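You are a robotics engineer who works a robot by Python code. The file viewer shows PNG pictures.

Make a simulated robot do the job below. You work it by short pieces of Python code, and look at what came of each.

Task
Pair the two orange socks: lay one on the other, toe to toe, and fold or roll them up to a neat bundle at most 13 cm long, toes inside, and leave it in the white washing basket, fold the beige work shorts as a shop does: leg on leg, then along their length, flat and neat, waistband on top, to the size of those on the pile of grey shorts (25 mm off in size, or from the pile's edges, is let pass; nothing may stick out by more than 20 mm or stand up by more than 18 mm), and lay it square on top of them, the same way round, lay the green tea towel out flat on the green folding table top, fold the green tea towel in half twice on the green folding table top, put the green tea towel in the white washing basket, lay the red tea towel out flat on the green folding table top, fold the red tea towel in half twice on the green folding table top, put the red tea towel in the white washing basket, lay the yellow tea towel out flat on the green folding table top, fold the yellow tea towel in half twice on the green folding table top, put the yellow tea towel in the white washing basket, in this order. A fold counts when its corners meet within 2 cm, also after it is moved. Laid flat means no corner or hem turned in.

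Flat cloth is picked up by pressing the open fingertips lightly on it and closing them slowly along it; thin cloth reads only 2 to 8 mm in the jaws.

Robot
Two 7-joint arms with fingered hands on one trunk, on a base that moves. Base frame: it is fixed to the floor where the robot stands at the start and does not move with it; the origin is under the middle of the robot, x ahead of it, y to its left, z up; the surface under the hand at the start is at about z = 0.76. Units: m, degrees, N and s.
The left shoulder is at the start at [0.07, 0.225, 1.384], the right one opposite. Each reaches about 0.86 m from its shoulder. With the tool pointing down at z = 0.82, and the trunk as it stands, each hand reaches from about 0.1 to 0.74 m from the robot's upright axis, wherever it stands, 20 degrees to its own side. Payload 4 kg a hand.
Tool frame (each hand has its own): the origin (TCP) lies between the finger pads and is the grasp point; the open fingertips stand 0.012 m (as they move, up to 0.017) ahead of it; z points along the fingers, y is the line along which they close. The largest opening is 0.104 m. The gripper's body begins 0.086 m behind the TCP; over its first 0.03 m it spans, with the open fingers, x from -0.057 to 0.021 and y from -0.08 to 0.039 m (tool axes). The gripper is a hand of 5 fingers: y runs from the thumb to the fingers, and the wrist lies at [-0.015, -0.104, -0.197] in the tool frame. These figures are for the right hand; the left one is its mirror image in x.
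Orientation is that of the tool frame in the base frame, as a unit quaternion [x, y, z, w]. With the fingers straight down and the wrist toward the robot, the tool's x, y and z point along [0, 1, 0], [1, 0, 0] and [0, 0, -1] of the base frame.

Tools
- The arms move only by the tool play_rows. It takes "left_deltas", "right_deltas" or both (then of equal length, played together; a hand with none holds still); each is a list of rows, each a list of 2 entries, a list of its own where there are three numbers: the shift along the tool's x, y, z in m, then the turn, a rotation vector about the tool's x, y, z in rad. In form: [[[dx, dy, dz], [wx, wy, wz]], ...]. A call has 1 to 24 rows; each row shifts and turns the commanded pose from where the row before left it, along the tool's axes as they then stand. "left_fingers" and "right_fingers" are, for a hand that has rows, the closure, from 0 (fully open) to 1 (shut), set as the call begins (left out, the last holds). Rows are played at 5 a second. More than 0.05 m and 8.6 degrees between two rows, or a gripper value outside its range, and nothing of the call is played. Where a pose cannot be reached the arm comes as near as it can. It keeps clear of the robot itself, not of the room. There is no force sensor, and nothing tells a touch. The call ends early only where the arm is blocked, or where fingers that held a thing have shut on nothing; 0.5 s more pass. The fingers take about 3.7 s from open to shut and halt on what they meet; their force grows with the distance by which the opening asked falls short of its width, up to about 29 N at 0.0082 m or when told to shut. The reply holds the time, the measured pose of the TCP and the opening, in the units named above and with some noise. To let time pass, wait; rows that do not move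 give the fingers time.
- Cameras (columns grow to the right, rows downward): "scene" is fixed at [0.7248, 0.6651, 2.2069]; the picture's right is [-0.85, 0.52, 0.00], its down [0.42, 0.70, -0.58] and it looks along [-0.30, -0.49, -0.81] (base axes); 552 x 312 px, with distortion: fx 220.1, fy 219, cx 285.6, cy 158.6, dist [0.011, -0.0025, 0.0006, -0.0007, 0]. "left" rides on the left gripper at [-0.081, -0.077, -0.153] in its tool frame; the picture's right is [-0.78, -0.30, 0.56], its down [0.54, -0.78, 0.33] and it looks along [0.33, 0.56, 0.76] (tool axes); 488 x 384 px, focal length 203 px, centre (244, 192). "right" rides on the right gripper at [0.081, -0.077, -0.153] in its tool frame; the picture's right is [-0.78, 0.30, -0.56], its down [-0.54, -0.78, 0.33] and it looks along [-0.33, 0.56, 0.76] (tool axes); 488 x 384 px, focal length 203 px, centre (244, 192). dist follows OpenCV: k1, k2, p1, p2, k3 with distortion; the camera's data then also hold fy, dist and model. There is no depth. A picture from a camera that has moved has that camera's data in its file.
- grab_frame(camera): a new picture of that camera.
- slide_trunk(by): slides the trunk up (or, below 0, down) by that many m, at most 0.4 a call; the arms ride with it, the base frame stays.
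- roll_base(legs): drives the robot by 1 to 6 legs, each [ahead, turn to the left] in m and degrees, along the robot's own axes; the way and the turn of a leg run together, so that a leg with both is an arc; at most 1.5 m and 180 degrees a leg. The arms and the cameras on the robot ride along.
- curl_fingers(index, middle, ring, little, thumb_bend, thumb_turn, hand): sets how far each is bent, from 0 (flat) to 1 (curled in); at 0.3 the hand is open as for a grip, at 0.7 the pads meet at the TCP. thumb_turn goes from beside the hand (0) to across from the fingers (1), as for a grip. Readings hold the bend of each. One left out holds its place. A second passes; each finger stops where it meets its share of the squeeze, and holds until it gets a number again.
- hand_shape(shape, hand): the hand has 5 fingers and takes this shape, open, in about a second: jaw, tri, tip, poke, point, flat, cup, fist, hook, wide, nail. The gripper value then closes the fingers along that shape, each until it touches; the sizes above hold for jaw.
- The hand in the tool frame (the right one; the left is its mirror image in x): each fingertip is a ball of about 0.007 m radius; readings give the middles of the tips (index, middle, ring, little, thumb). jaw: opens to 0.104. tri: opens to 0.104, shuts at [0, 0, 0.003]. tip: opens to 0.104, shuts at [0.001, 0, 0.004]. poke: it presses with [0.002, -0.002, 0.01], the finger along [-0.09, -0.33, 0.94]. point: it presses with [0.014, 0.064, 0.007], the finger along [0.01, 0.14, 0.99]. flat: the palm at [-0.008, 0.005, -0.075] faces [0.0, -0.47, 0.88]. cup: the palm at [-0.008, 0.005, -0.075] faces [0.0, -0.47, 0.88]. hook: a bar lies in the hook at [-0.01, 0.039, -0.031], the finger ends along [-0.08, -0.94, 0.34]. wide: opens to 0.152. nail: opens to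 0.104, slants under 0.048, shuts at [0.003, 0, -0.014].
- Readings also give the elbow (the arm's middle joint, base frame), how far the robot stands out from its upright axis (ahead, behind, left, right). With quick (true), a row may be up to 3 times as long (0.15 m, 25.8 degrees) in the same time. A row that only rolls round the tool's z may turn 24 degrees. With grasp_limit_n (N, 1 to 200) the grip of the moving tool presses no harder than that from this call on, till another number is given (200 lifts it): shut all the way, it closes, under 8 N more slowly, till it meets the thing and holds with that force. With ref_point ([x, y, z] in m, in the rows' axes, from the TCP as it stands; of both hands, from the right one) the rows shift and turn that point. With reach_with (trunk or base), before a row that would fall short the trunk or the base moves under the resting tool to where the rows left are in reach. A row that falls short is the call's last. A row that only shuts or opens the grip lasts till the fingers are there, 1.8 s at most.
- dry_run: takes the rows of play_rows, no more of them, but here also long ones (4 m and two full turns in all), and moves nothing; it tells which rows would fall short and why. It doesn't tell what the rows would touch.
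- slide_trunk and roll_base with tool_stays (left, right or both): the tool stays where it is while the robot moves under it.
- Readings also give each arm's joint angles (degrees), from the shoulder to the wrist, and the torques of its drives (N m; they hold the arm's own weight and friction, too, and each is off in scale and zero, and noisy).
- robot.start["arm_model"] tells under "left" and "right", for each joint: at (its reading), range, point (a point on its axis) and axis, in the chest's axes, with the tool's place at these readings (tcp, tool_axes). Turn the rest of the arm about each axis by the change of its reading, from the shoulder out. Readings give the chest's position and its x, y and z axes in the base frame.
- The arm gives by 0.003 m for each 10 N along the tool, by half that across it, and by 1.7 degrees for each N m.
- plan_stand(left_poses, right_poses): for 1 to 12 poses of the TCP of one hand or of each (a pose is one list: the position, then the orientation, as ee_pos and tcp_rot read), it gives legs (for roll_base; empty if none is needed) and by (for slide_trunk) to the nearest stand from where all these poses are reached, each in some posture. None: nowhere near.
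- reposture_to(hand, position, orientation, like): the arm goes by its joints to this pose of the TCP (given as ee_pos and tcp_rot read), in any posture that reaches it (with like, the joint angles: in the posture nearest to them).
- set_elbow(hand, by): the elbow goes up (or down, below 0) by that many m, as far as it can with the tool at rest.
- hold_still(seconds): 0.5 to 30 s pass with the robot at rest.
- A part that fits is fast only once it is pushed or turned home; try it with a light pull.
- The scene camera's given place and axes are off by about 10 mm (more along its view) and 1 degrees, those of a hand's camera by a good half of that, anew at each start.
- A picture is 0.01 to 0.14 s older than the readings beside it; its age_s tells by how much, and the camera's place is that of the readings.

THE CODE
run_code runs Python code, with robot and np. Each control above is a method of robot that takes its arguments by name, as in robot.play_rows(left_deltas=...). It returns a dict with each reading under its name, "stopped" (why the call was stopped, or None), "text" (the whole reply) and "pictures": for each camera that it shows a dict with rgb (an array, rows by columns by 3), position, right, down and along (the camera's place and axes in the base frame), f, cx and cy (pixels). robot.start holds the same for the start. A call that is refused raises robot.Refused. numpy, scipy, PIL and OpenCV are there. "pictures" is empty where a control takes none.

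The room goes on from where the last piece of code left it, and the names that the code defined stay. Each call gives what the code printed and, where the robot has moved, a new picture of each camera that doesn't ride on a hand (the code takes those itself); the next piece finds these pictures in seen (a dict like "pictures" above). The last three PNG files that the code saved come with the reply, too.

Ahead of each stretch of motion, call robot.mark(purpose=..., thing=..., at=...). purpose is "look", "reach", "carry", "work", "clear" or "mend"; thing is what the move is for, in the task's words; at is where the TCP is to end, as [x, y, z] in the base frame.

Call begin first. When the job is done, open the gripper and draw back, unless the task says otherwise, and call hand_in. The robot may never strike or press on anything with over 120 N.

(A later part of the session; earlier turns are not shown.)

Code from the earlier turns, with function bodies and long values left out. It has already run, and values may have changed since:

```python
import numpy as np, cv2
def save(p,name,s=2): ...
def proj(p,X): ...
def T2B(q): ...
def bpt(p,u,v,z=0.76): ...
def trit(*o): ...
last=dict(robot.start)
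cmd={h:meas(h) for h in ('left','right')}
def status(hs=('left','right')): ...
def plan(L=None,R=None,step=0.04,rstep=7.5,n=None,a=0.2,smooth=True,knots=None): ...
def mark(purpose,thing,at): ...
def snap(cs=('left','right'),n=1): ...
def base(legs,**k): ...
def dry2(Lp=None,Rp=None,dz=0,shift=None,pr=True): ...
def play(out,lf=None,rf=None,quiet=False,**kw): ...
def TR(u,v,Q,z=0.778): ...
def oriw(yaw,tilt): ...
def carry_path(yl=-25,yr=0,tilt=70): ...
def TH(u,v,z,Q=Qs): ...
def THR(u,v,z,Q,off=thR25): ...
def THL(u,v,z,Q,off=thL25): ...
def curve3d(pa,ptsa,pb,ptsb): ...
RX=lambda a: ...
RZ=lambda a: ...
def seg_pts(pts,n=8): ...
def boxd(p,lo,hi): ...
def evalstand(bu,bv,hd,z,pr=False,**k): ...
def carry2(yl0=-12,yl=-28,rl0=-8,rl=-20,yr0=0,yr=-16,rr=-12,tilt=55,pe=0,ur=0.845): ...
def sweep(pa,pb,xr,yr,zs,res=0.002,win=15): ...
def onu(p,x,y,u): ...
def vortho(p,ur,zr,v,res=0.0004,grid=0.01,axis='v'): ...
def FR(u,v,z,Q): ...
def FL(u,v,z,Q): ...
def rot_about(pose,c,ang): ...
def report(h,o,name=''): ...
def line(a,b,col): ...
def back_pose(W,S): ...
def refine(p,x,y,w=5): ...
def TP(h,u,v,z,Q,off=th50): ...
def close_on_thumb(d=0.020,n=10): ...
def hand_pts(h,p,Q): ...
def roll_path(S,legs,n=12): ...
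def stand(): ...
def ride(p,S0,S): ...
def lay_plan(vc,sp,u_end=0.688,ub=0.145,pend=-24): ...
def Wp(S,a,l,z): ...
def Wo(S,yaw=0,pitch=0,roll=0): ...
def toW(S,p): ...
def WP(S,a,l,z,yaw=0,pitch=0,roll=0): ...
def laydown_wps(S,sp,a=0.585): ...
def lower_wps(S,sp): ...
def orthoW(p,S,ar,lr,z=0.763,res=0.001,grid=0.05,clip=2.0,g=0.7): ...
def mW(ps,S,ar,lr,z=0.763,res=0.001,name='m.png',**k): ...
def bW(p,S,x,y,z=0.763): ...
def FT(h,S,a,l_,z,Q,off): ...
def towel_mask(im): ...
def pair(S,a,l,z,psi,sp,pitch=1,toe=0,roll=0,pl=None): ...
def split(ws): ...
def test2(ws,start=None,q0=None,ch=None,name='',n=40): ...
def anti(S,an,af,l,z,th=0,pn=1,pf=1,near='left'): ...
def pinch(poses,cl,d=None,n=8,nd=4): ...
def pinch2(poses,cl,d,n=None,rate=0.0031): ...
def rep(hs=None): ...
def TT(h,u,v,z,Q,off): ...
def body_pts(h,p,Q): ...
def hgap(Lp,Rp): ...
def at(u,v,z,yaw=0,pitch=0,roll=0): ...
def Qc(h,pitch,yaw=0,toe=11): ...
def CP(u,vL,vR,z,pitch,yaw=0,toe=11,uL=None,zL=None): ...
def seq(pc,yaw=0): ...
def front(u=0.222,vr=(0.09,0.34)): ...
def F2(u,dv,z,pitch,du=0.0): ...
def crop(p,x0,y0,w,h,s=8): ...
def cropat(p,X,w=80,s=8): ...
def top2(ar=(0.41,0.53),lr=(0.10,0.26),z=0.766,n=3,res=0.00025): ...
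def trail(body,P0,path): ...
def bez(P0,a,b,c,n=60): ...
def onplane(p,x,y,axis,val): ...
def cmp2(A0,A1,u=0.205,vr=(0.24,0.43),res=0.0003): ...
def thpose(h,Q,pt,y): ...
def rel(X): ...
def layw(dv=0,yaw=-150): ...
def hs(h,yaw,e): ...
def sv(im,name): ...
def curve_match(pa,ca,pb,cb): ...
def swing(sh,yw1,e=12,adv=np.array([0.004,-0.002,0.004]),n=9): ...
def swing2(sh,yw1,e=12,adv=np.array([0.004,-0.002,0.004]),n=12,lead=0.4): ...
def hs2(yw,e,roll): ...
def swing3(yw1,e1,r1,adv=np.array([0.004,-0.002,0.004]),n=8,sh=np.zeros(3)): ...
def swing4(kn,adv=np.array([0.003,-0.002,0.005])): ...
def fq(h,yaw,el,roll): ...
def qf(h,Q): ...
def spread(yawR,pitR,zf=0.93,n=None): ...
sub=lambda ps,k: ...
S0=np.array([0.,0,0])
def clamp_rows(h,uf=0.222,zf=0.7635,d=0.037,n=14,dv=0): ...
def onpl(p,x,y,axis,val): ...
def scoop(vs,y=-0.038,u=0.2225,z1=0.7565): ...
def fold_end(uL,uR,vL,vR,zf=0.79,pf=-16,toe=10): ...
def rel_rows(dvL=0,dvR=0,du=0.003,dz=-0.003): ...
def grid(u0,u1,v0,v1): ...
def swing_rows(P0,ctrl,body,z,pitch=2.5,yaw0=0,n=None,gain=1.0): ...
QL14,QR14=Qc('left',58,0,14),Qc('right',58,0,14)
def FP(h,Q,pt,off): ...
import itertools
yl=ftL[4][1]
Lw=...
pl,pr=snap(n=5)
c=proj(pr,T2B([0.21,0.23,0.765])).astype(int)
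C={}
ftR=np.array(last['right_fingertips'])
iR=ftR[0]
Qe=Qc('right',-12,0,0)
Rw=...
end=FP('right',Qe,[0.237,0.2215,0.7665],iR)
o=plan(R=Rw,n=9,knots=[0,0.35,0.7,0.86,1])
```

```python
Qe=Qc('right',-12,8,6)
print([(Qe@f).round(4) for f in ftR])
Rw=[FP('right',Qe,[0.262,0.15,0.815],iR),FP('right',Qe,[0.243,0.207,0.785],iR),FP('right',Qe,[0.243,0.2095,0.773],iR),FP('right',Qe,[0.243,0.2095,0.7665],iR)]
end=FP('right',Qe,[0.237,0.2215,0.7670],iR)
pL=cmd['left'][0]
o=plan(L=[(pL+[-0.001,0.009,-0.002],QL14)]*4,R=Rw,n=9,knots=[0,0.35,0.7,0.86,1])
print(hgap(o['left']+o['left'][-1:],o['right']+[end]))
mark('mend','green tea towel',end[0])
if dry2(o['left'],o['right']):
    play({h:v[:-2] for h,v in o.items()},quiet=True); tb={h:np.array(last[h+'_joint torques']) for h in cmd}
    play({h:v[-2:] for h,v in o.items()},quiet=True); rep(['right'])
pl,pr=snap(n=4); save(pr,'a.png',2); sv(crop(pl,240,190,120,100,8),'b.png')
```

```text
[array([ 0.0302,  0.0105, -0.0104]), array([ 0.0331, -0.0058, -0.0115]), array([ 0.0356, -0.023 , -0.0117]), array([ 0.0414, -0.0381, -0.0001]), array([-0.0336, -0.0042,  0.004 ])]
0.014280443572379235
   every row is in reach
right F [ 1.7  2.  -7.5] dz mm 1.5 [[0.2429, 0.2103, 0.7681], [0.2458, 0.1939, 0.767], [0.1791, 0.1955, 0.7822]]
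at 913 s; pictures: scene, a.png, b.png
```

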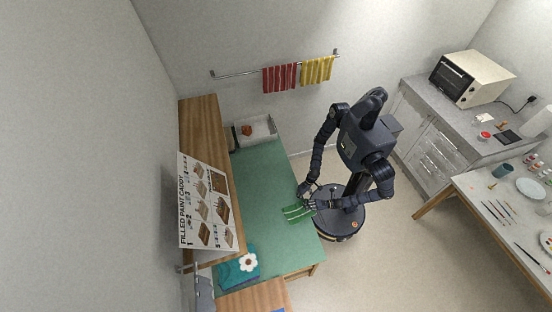

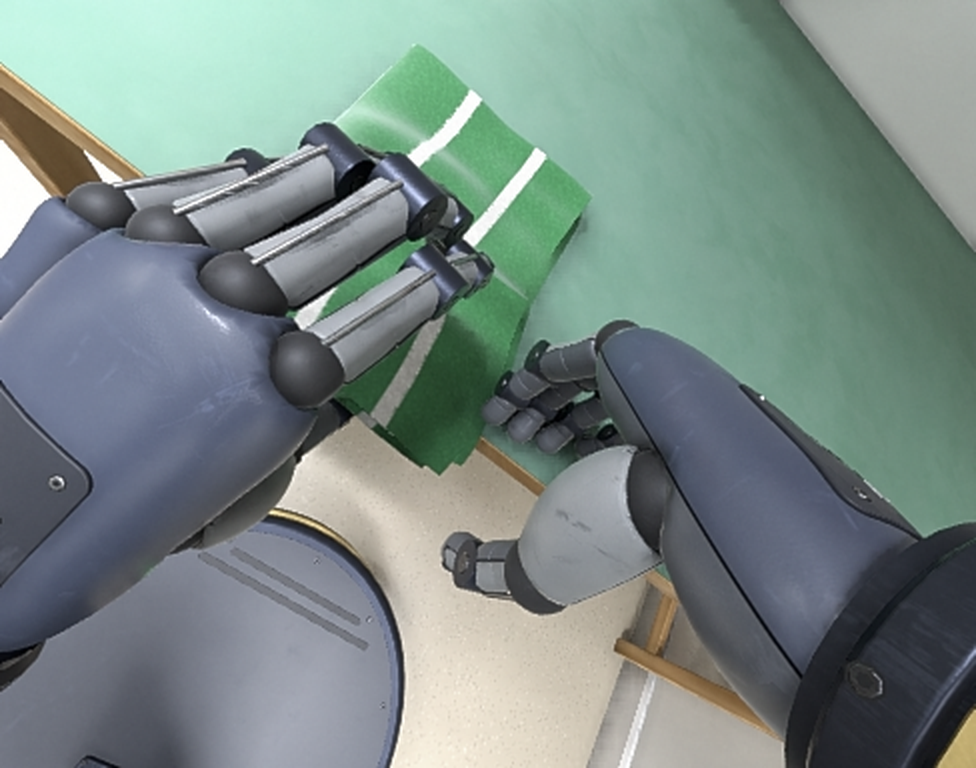

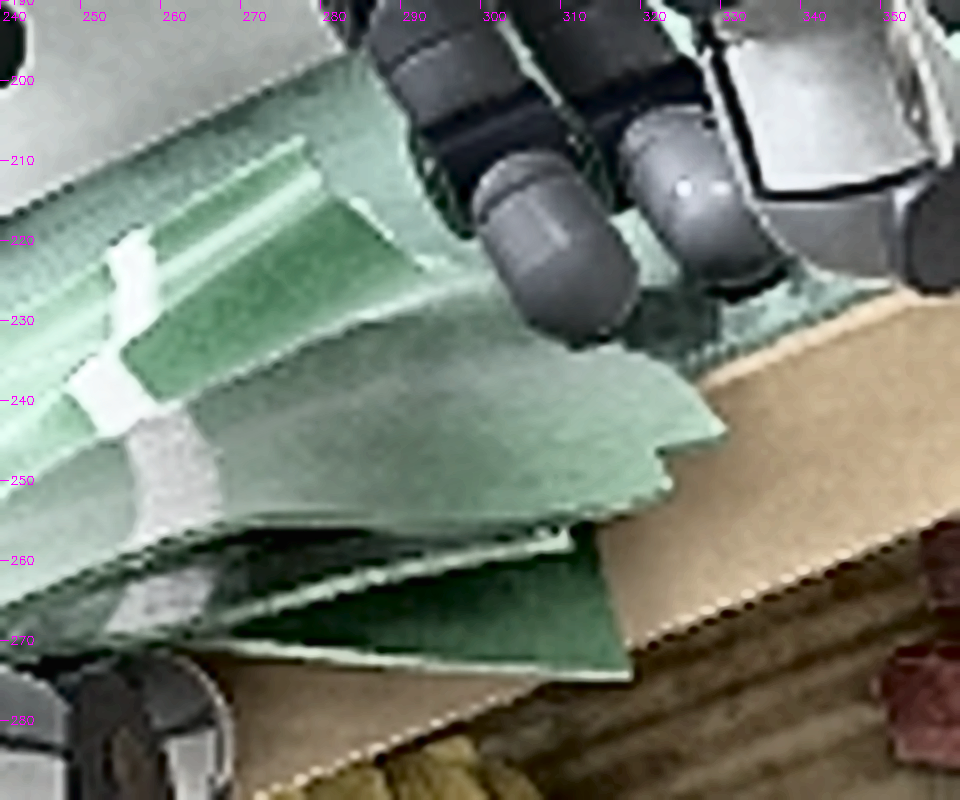

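```python
p=cmd['right'][0]
play(plan(R=[(p+[-0.006,0.012,0],Qe)],n=4),quiet=True); rep(['right'])
pl_a,pr_a=snap(n=3)
p=cmd['right'][0]
play(plan(R=[(p+[0,-0.002,0.012],Qe),(p+[0.005,-0.035,0.035],Qe)],n=3),quiet=True)
pl,pr=snap(n=5)
c=proj(pr,T2B([0.21,0.225,0.765])).astype(int); print(c)
sv(np.hstack([crop(pl_a,260,215,80,75,8),crop(pl,260,215,80,75,8)]),'a.png'); sv(crop(pr,c[0]-45,c[1]-50,90,80,11),'b.png')
```

```text
right F [ 0.4  4.7 -8.8] dz mm 1.2 [[0.2385, 0.2209, 0.7679], [0.2414, 0.2045, 0.7669], [0.1746, 0.2064, 0.7817]]
[190 212]
at 915 s; pictures: scene, a.png, b.png
```

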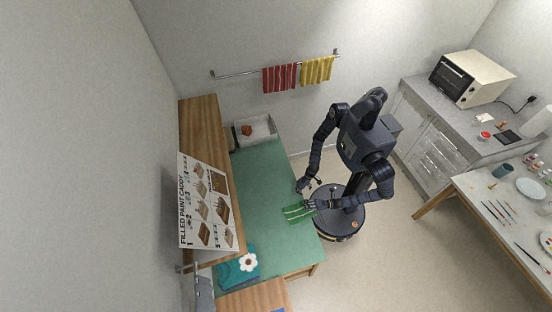

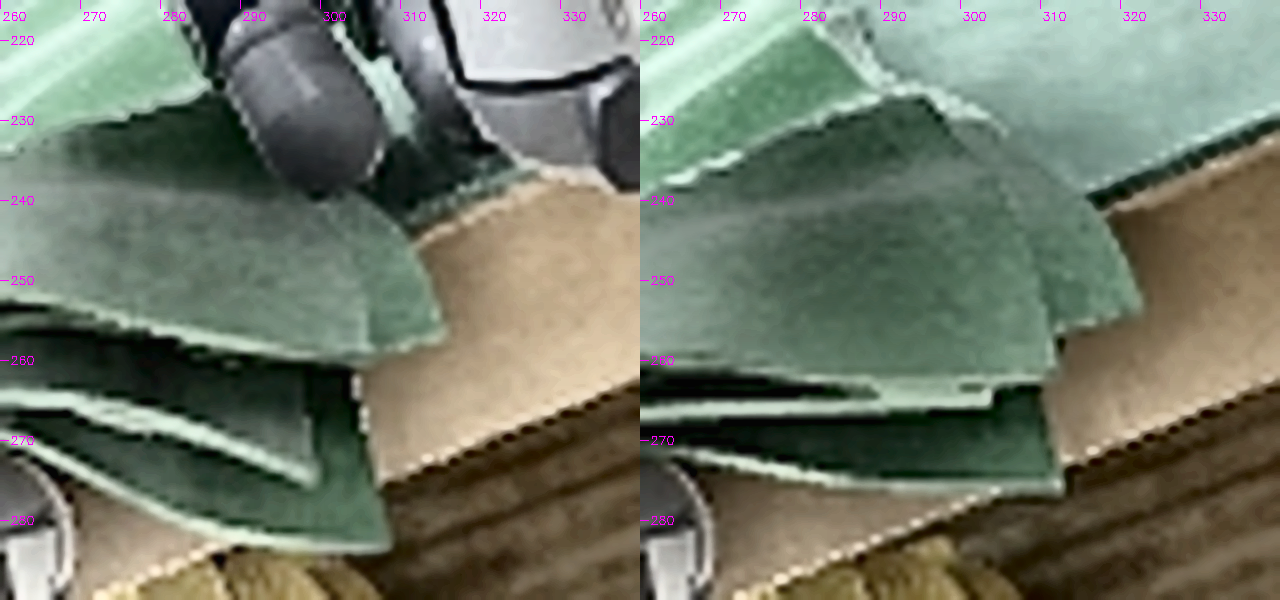

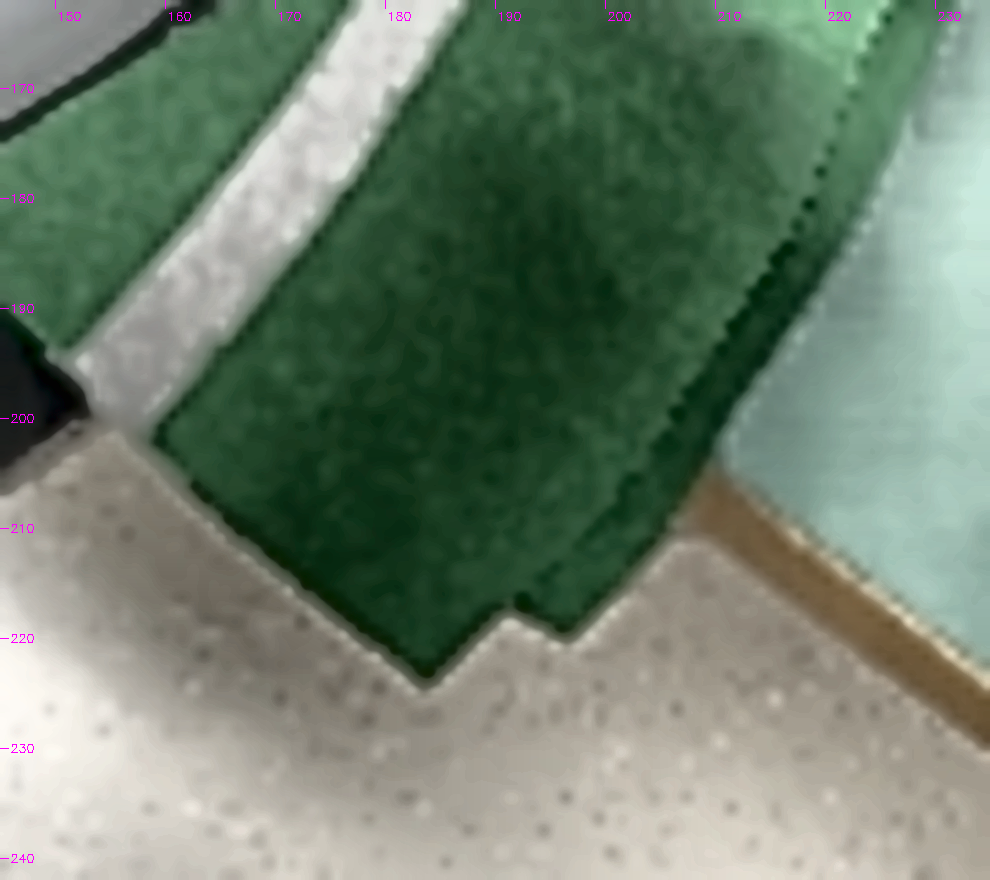

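```python
C={}
for k,(a,b) in {'top':((312,262),(183.7,224.5)),'second':((323,253.5),(196.5,220.5))}.items():
    C[k],e=trit((pl,*a),(pr,*b)); print(k,C[k],e)
for nm,px in (('third',(303.5,265.5)),('fourth',(313,276))):
    for u in (0.202,0.206,0.21,0.215): x=onpl(pl,*px,0,u); print(nm,x,proj(pr,T2B(x)).round(0))
```

```text
top [0.1963 0.2243 0.7607] [0.0015, 0.0015]
second [0.208  0.2155 0.7583] [0.0013, 0.0013]
third [0.202  0.2316 0.7583] [180. 216.]
third [0.206  0.2318 0.7567] [182. 213.]
third [0.21   0.2319 0.755 ] [184. 210.]
third [0.215  0.2321 0.753 ] [186. 206.]
fourth [0.202  0.2291 0.7498] [181. 218.]
fourth [0.206  0.2292 0.7479] [183. 215.]
fourth [0.21   0.2293 0.7461] [185. 212.]
fourth [0.215  0.2294 0.7437] [187. 209.]
at 915 s; pictures: none, as the robot has not moved
```

```python
pL=cmd['left'][0]; pR=cmd['right'][0]
o=plan(L=[(pL+[0.001,-0.011,0.003],QL14)],R=[(pR+[0.01,-0.035,0.02],Qe)],n=4)
print(hgap(o['left'],o['right']))
mark('reach','green tea towel',[0.223,0.258,0.767])
if dry2(o['left'],o['right']): play(o,quiet=True)
pl,pr=snap(n=5)
c=proj(pr,T2B([0.21,0.225,0.765])).astype(int); print(c)
sv(np.hstack([crop(pl,220,215,110,80,9)]),'a.png'); sv(crop(pr,c[0]-45,c[1]-50,90,80,11),'b.png')
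```

```text
0.04660249729757595
   every row is in reach
[155 203]
at 917 s; pictures: scene, a.png, b.png
```

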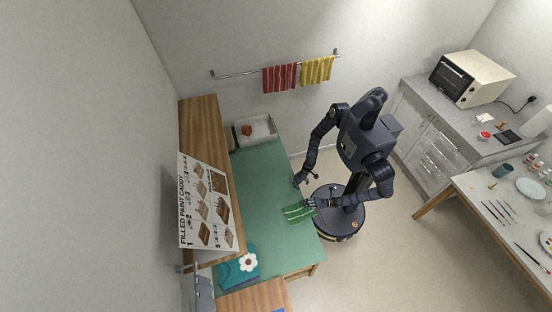

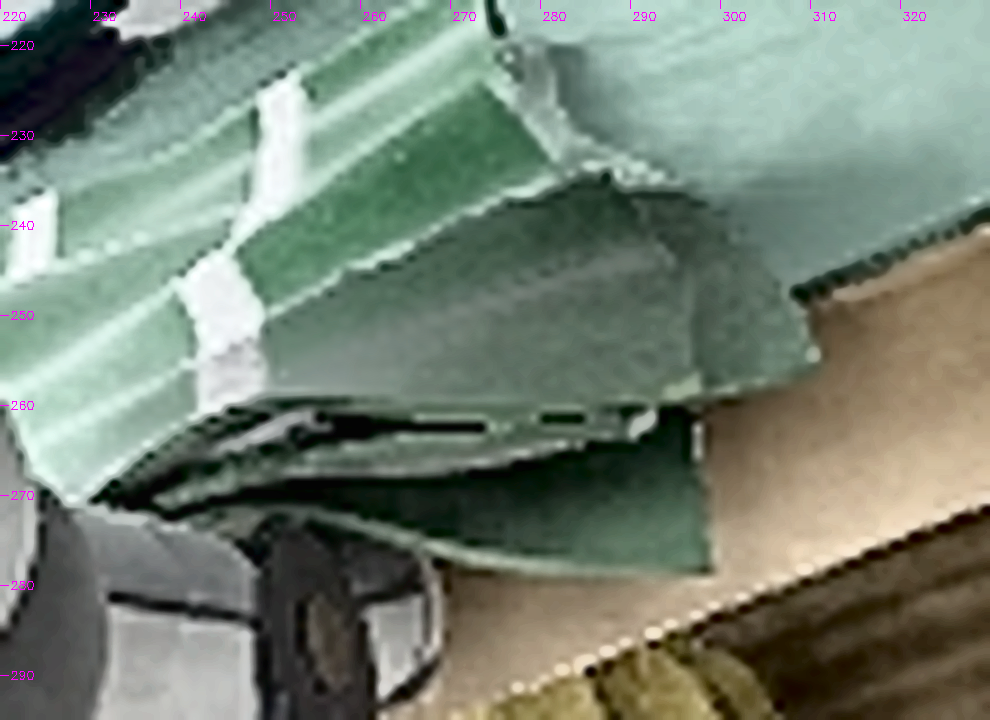

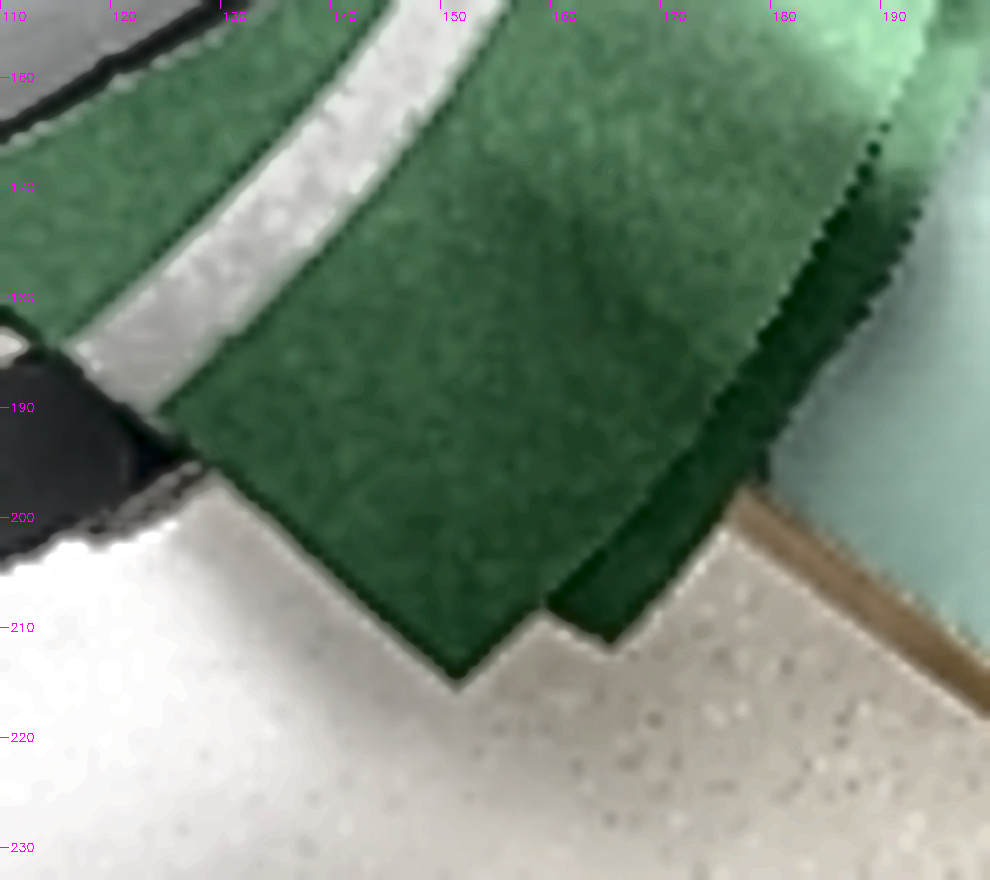

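```python
for k,(a,b) in {'top':((297.5,257),(151.5,215.5)),'second':((311,255),(165.5,212))}.items():
    C[k],e=trit((pl,*a),(pr,*b)); print(k,C[k],e,onpl(pl,*a,0,C[k][0]))
for nm,px,u in (('third',(291,263),0.201),('fourth',(299.5,278.5),0.206)): print(nm,onpl(pl,*px,0,u))
print(cmd['left'][0])
pinch2({'left':cmd['left']},{'left':1.0},{'left':-0.030},n=14)
status(['left']); print(np.array(last['left_fingertips']))
pl,pr=snap(n=5)
sv(np.hstack([crop(pl,200,190,110,80,9)]),'a.png'); sv(crop(pr,c[0]-55,c[1]-50,100,80,10),'b.png')
```

```text
top [0.1964 0.2209 0.7695] [0.0012, 0.0012] [0.1964 0.2221 0.7696]
second [0.2085 0.2126 0.763 ] [0.0014, 0.0014] [0.2085 0.214  0.763 ]
third [0.201  0.2278 0.7661]
fourth [0.206  0.2277 0.7527]
[0.2403 0.2577 0.791 ]
left T [0.226  0.2582 0.7699] ypr [ -0.2  58.7 -14.1] err mm [1.6 0.5 4.3] gap 0.0 elbow [-0.209  0.404  0.981] q [-28.4, 1.6, -16.7, 80.4, 3.7, 44.2, -2.2]
 t 919.7 base [-0.0864, 0.2037, -13.5] chest [-0.1361  0.1765  1.2801] stopped None
[[-0.0063  0.0047  0.0057]
 [ 0.0085  0.0046  0.0046]
 [ 0.0279  0.0024  0.0012]
 [ 0.0428  0.0017 -0.0119]
 [-0.0014 -0.0108  0.0037]]
at 920 s; pictures: scene, a.png, b.png
```

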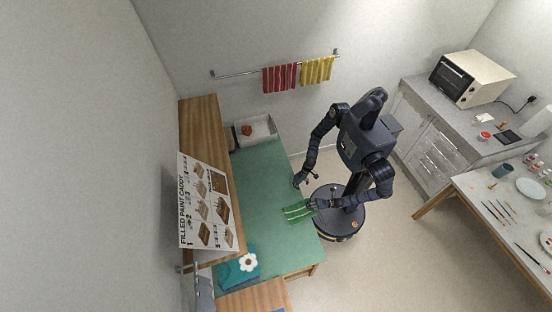

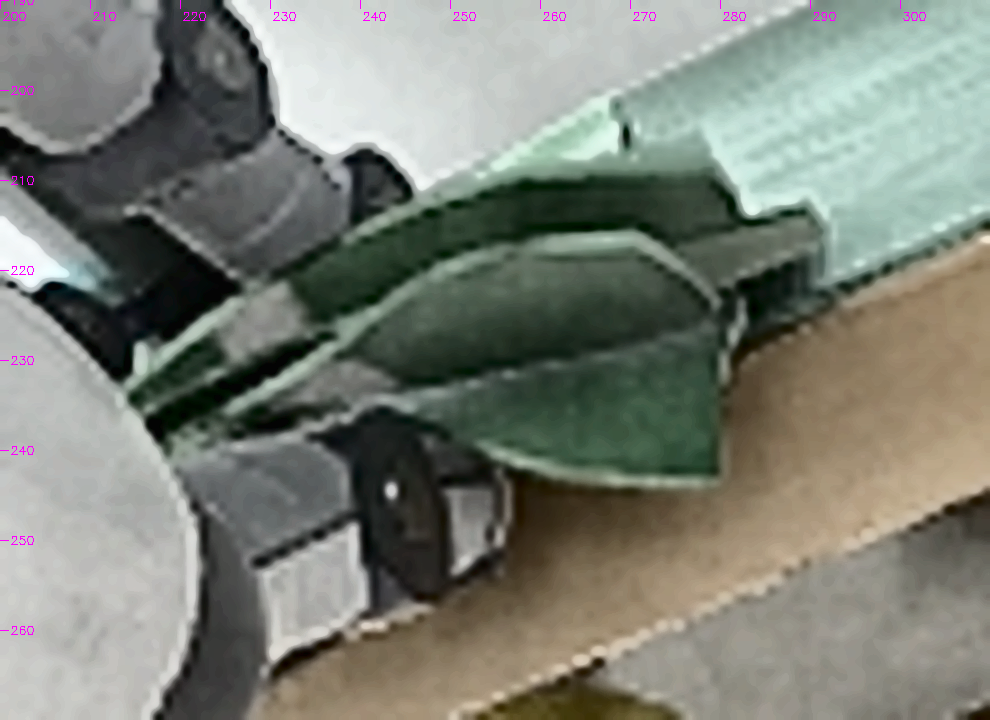

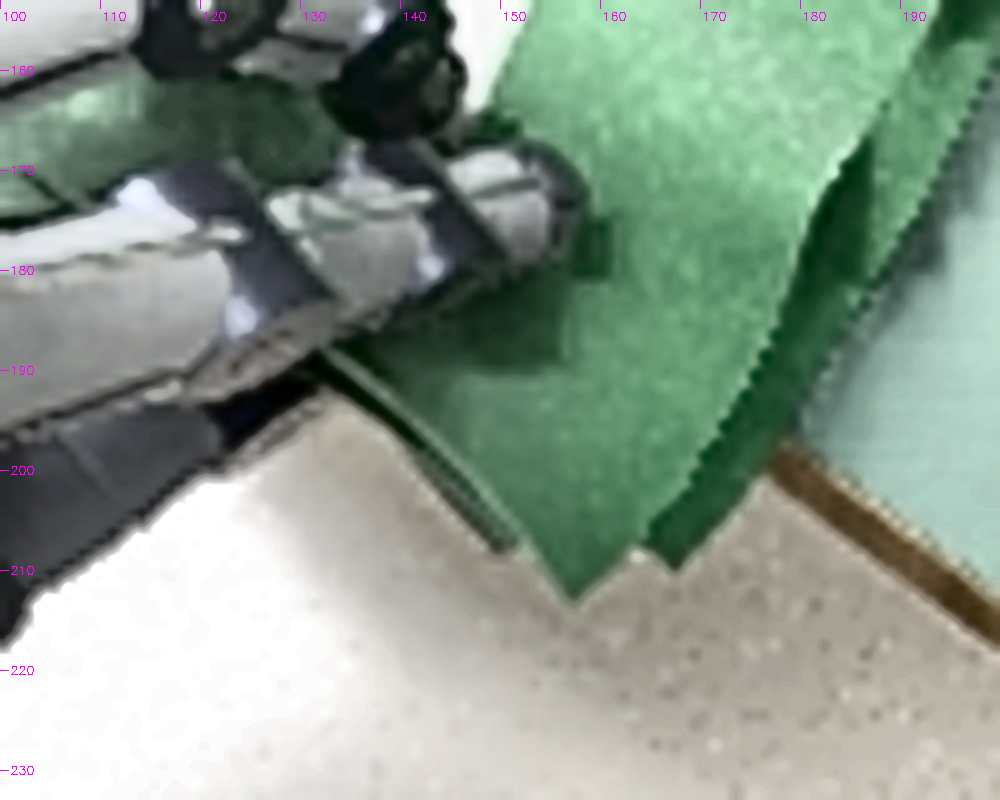

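```python
print(stand())
```

```text
[-0.1361  0.1765  0.6612]
at 920 s; pictures: none, as the robot has not moved
```

```python
Lw=[(np.array([0.228,0.258,0.795]),Qc('left',52,0,15)),(np.array([0.255,0.262,0.875]),Qc('left',34,-4,22)),(np.array([0.29,0.27,0.96]),Qc('left',18,-12,30)),(np.array([0.305,0.28,1.005]),Qc('left',12,-19,34))]
pR,QR=cmd['right']
Rw=[(pR+[0,-0.05,0.02],Qc('right',-5,5,6)),(np.array([0.225,-0.02,0.89]),Qc('right',15,3,6)),(np.array([0.23,-0.07,0.93]),Qc('right',35,3,4)),(np.array([0.235,-0.08,0.95]),Qc('right',45,3,3))]
o=plan(L=Lw,R=Rw,step=0.03,knots=[0,0.15,0.47,0.8,1])
print(len(o['left']),hgap(o['left'],o['right']))
mark('carry','green tea towel',[0.318,-0.578,0.81])
if dry2(o['left'],o['right']): play(o)
pl,pr=snap(n=3); save(pl,'a.png',2); save(pr,'b.png',2)
print(roll_path(stand(),[[0.266,-70]])[-1])
```

```text
17 0.07586198045176673
   every row is in reach
left T [0.3051 0.2801 1.0052] ypr [-19.4  11.9 -34.1] err mm [0.1 0.1 0.2] gap 0.0 elbow [-0.027  0.573  1.   ] q [4.7, 31.7, -12.1, 126.4, 56.6, -63.3, 19.9]
right T [ 0.2348 -0.0792  0.9505] ypr [ 3.3 45.1  2.6] err mm [-0.2  0.8  0.5] gap 0.0526 elbow [-0.178 -0.32   1.133] q [-44.4, 56.1, -15.6, 134.0, -75.8, -41.8, 111.6]
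 t 923.8 base [-0.0864, 0.2037, -13.5] chest [-0.1357  0.1765  1.2808] stopped None
[  0.0706   0.0355 -69.3388]
at 924 s; pictures: scene, a.png, b.png
```

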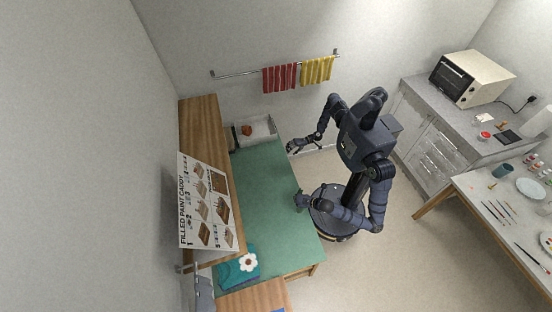

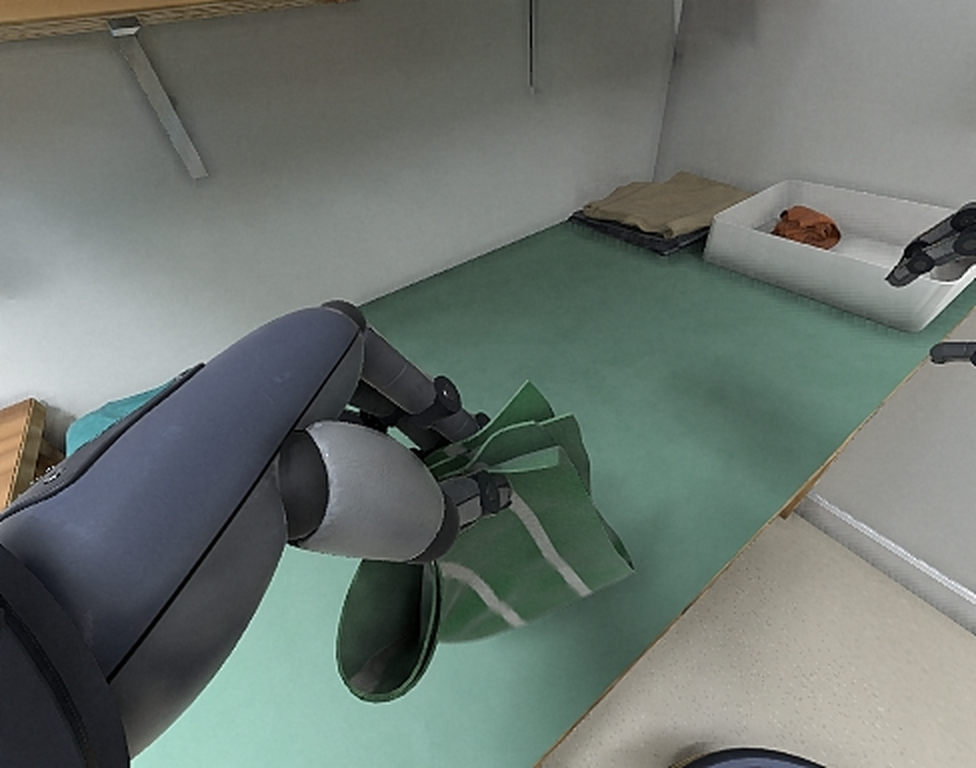

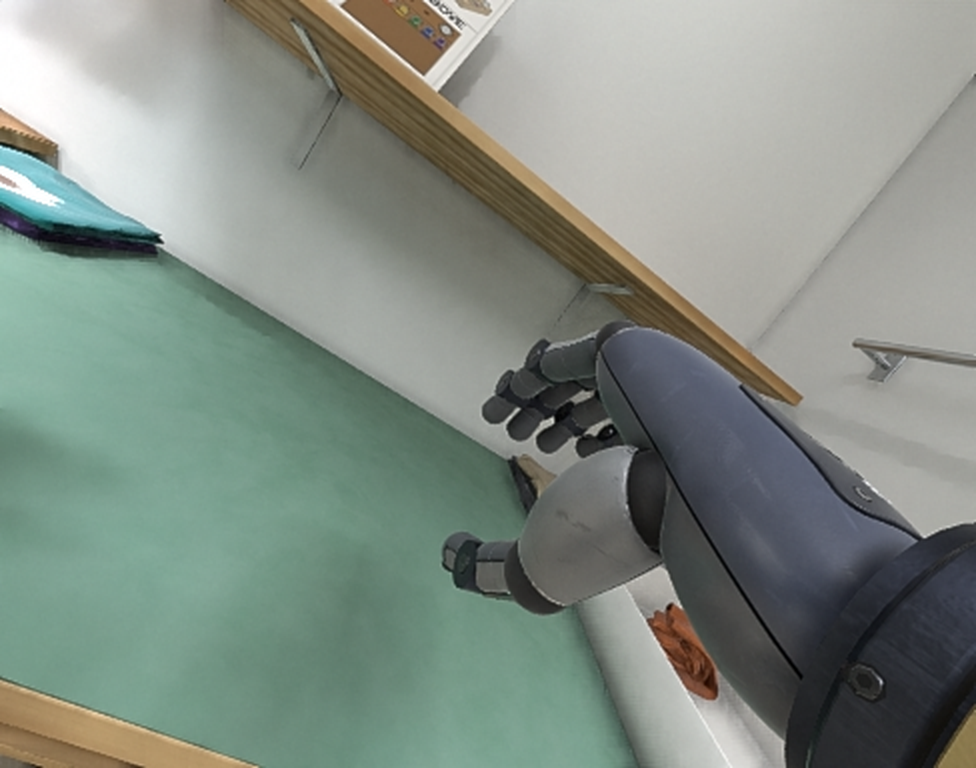

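```python
base([[0.266,-70]])
pl,pr=snap(n=3); save(pl,'a.png',2)
ps,=snap(['scene'],n=6); c=proj(ps,T2B([0.33,-0.4,0.87])); sv(crop(ps,int(c[0])-40,int(c[1])-35,80,70,12),'b.png')
```

```text
left T [ 0.3179 -0.3427  1.0048] ypr [-89.5  12.  -34. ] err mm [0. 0. 0.] gap 0.0 elbow [0.48 0.07 1.  ] q [4.6, 31.7, -12.1, 126.5, 56.4, -63.1, 19.9]
right T [-0.044  -0.3985  0.9501] ypr [-66.9  45.1   2.7] err mm [0. 0. 0.] gap 0.0526 elbow [-0.411 -0.092  1.133] q [-44.6, 56.1, -15.6, 133.9, -76.0, -41.8, 111.7]
 t 930.1 base [0.0769, 0.0169, -83.6] chest [0.0705 0.0365 1.2808] stopped None
base T [0.0703 0.0354] -69.3
at 931 s; pictures: scene, a.png, b.png
```

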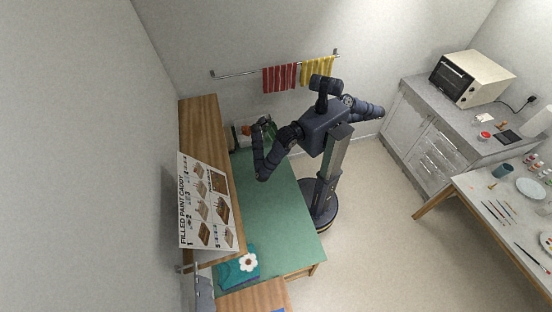

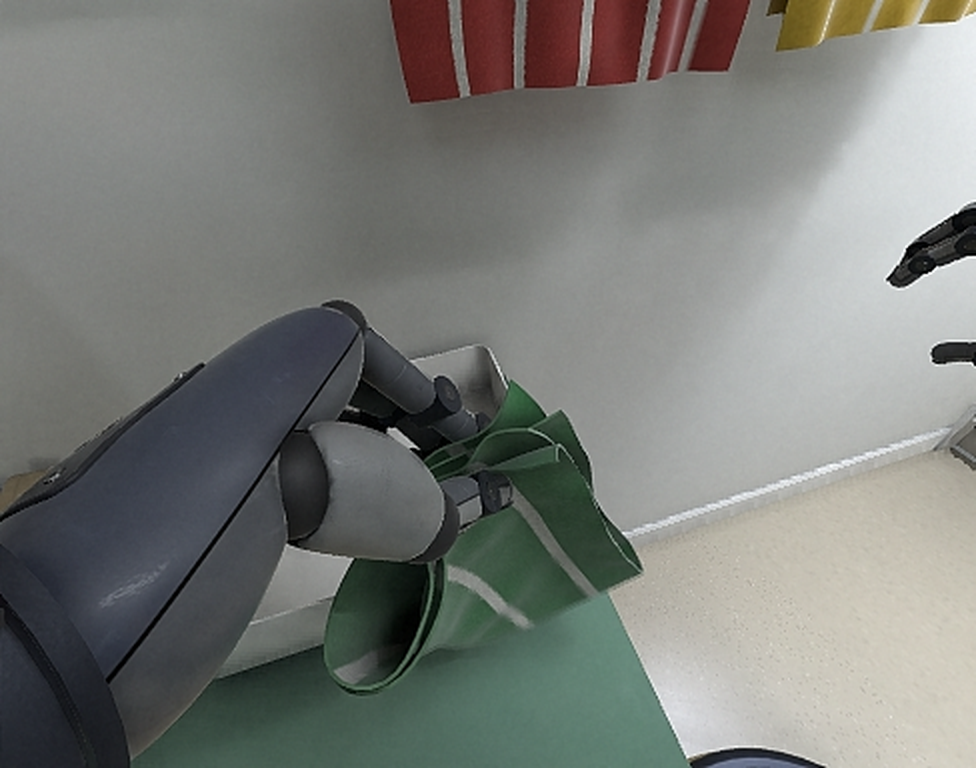

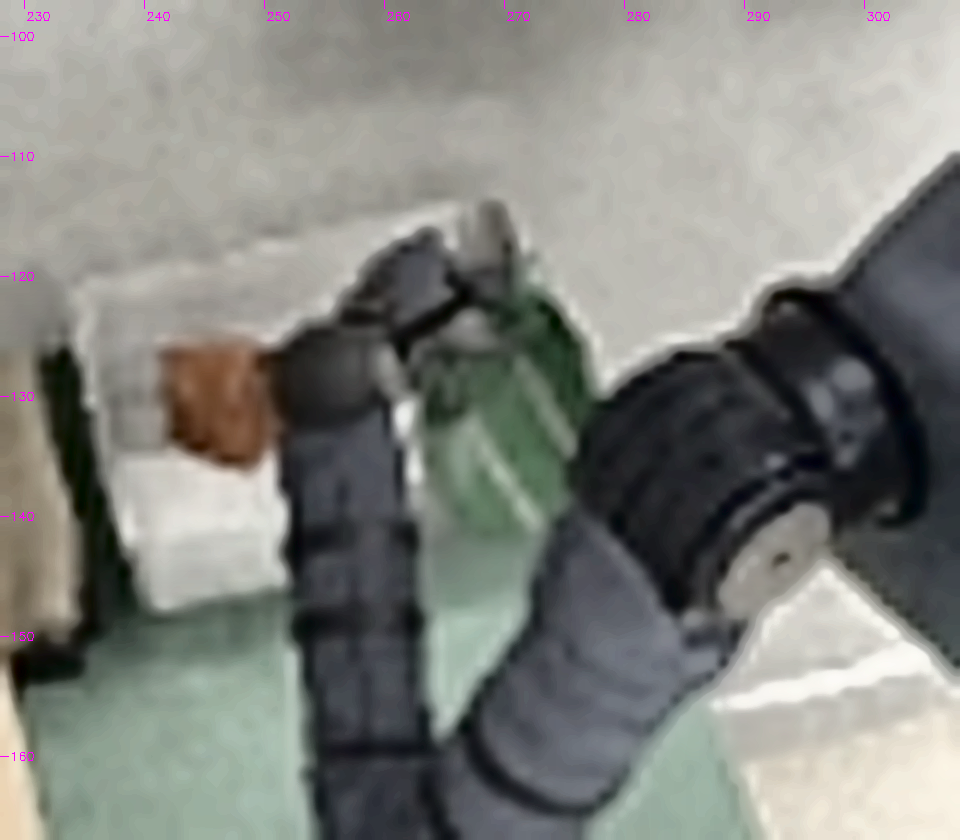

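```python
Lw=[(np.array([0.365,-0.365,1.0]),Qc('left',11,-92,34)),(np.array([0.385,-0.42,0.982]),Qc('left',8,-96,31)),(np.array([0.372,-0.475,0.945]),Qc('left',4,-100,26)),(np.array([0.350,-0.532,0.885]),Qc('left',4,-100,20)),(np.array([0.327,-0.577,0.815]),Qc('left',8,-97,14))]
oo=plan(L=Lw,step=0.022); print(len(oo['left']))
if dry2(oo['left']):
    k=int(len(oo['left'])*0.68); print(oo['left'][k-1][0]); play({'left':oo['left'][:k]})
pl,pr=snap(n=3); save(pl,'a.png',2)
ps,=snap(['scene'],n=6); sv(crop(ps,int(c[0])-40,int(c[1])-35,80,70,12),'b.png')
```

```text
22
   every row is in reach
[ 0.358  -0.5135  0.9073]
left T [ 0.3586 -0.5148  0.9068] ypr [-99.9   4.  -21.9] err mm [ 0.5 -1.3 -0.5] gap 0.0 elbow [ 0.466 -0.106  1.037] q [36.6, 18.4, -30.0, 75.2, 57.5, -62.0, -5.3]
 t 935.4 base [0.0769, 0.0169, -83.6] chest [0.0703 0.0359 1.2808] stopped None
at 936 s; pictures: scene, a.png, b.png
```

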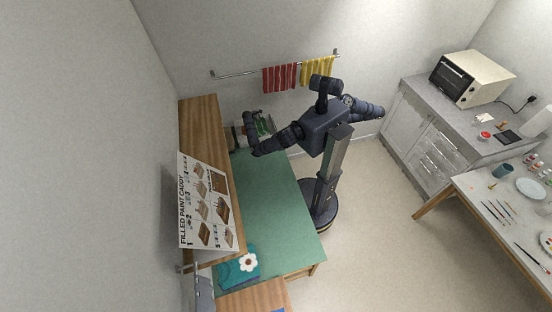

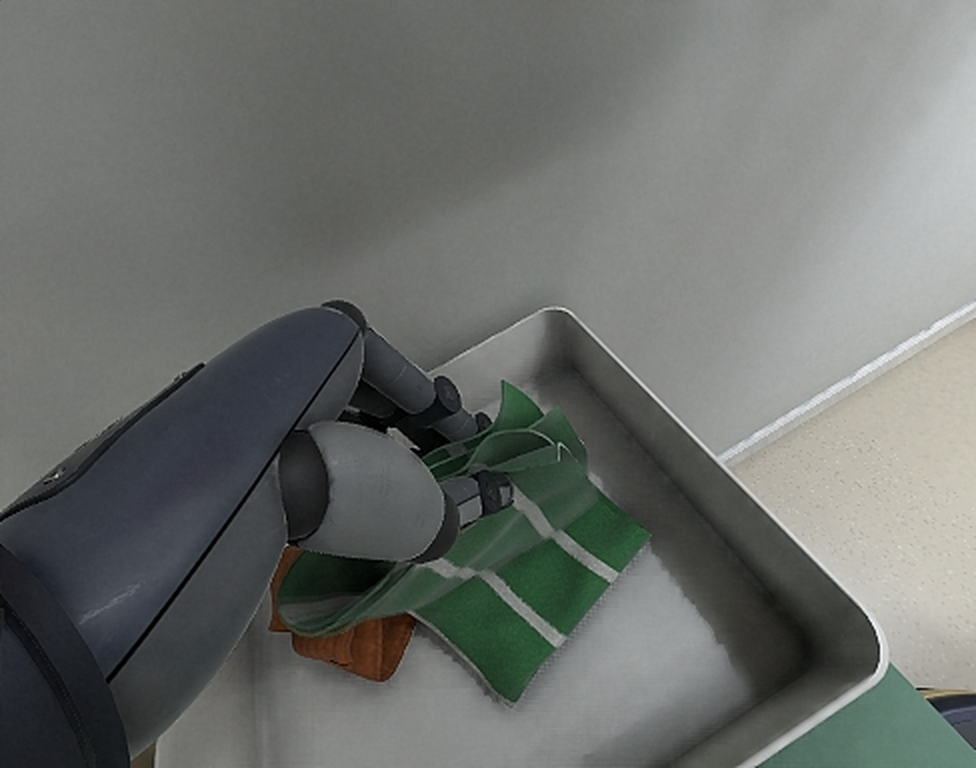

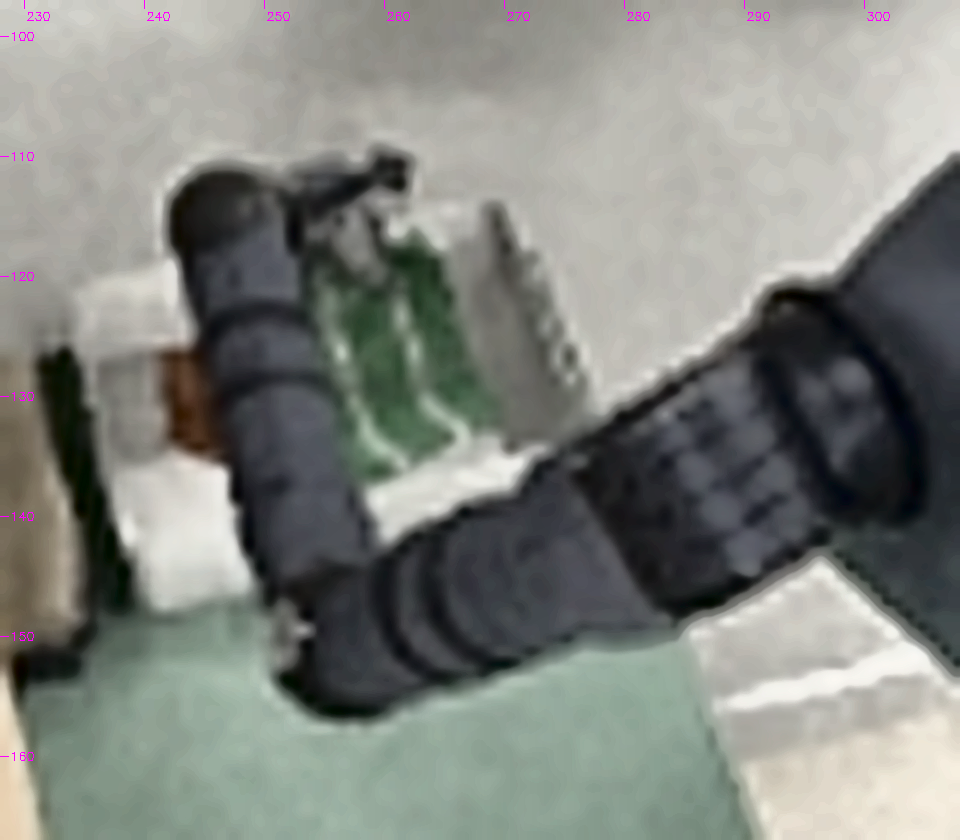

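```python
for a in ((326,267),(257,353),(205,308),(296,238)): print(bpt(pl,*a,0.768))
for a in ((402,322),(283,185)): print('floor corner',bpt(pl,*a,0.765))
for a in ((279,155),(443,328)): print('rim',bpt(pl,*a,0.845))
mW([pl],S0,(0.22,0.58),(-0.67,-0.36),res=0.0005,grid=0.02,z=0.767)
```

```text
[ 0.2869 -0.4837  0.768 ]
[ 0.414  -0.4458  0.768 ]
[ 0.4563 -0.5201  0.768 ]
[ 0.2963 -0.5378  0.768 ]
floor corner [ 0.2563 -0.3989  0.765 ]
floor corner [ 0.2575 -0.6335  0.765 ]
rim [ 0.2576 -0.6291  0.845 ]
rim [ 0.2604 -0.3922  0.845 ]
at 936 s; pictures: m.png
```

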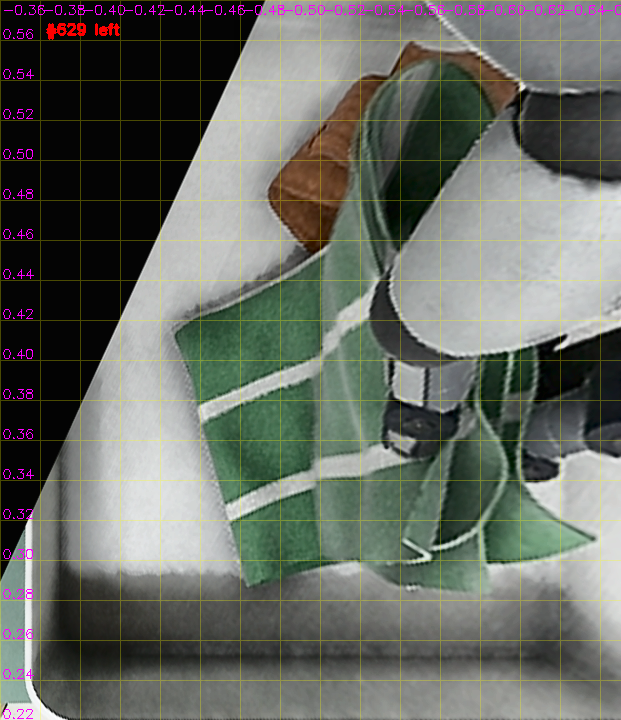

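```python
mark('mend','green tea towel',[0.378,-0.43,0.945])
Lw=[(np.array([0.372,-0.485,0.96]),Qc('left',6,-102,27)),(np.array([0.382,-0.455,0.99]),Qc('left',8,-106,30)),(np.array([0.388,-0.412,0.992]),Qc('left',8,-110,30))]
o=plan(L=Lw,step=0.02)
if dry2(o['left']): play(o)
pl0,=snap(['left'],n=2)
Lw=[(np.array([0.387,-0.413,0.972]),Qc('left',5,-110,29)),(np.array([0.383,-0.430,0.945]),Qc('left',2,-110,27)),(np.array([0.376,-0.452,0.92]),Qc('left',1,-108,24))]
o2=plan(L=Lw,step=0.015)
save(pl0,'a.png',2)
```

```text
every row is in reach
left T [ 0.3879 -0.4122  0.992 ] ypr [-109.8    8.2  -29.8] err mm [-0.1 -0.2  0. ] gap 0.0 elbow [ 0.517 -0.036  1.042] q [29.1, 31.7, -18.8, 93.9, 79.2, -75.2, -10.3]
 t 939.0 base [0.0769, 0.0169, -83.6] chest [0.0703 0.0362 1.2808] stopped None
at 939 s; pictures: scene, a.png
```

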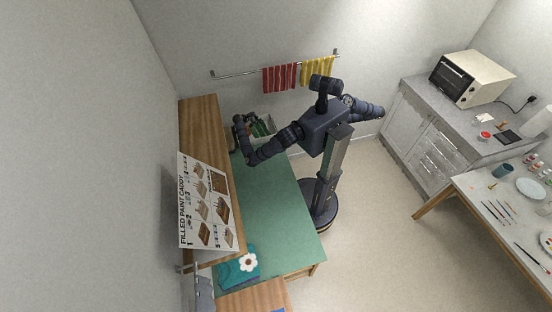

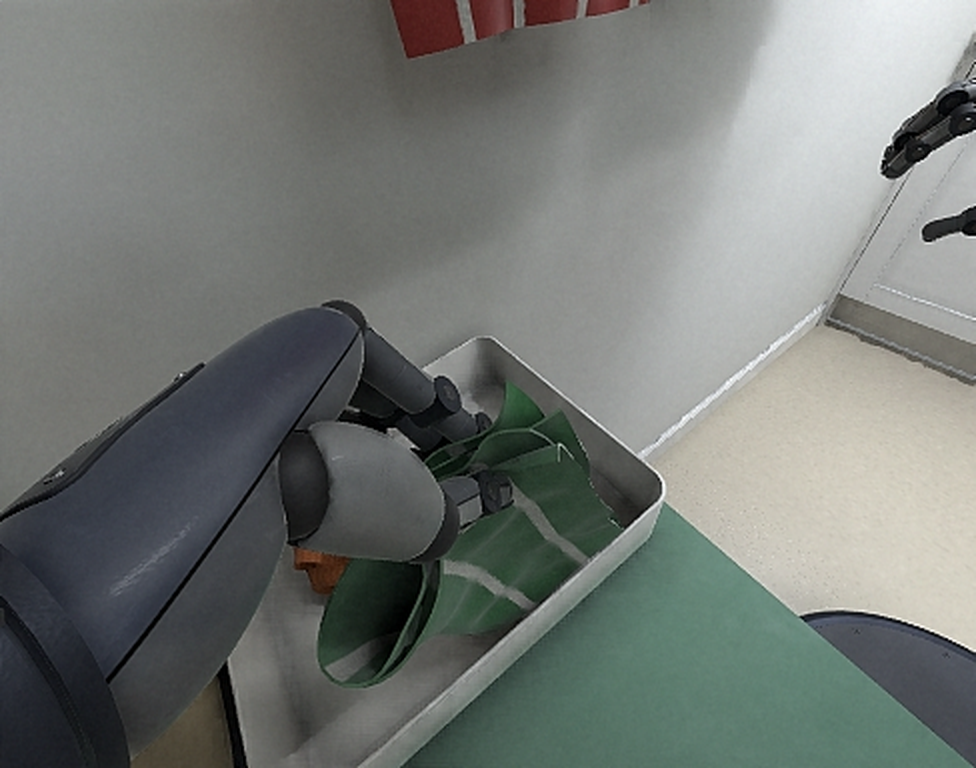

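```python
Lw=[(np.array([0.387,-0.420,0.972]),Qc('left',5,-110,29)),(np.array([0.383,-0.439,0.945]),Qc('left',2,-109,27)),(np.array([0.374,-0.464,0.915]),Qc('left',1,-107,24))]
o2=plan(L=Lw,step=0.016)
if dry2(o2['left']): play(o2)
pl,=snap(['left'],n=3); save(pl,'a.png',2)
mW([pl],S0,(0.22,0.58),(-0.67,-0.34),res=0.0005,grid=0.02,z=0.767)
```

```text
every row is in reach
left T [ 0.3739 -0.4646  0.9155] ypr [-106.8    1.2  -23.7] err mm [-0.1 -0.6  0.5] gap 0.0 elbow [ 0.489 -0.082  1.039] q [34.4, 24.0, -28.3, 80.5, 65.7, -69.9, -10.2]
 t 941.6 base [0.0769, 0.0169, -83.6] chest [0.0705 0.0361 1.2808] stopped None
at 942 s; pictures: scene, a.png, m.png
```

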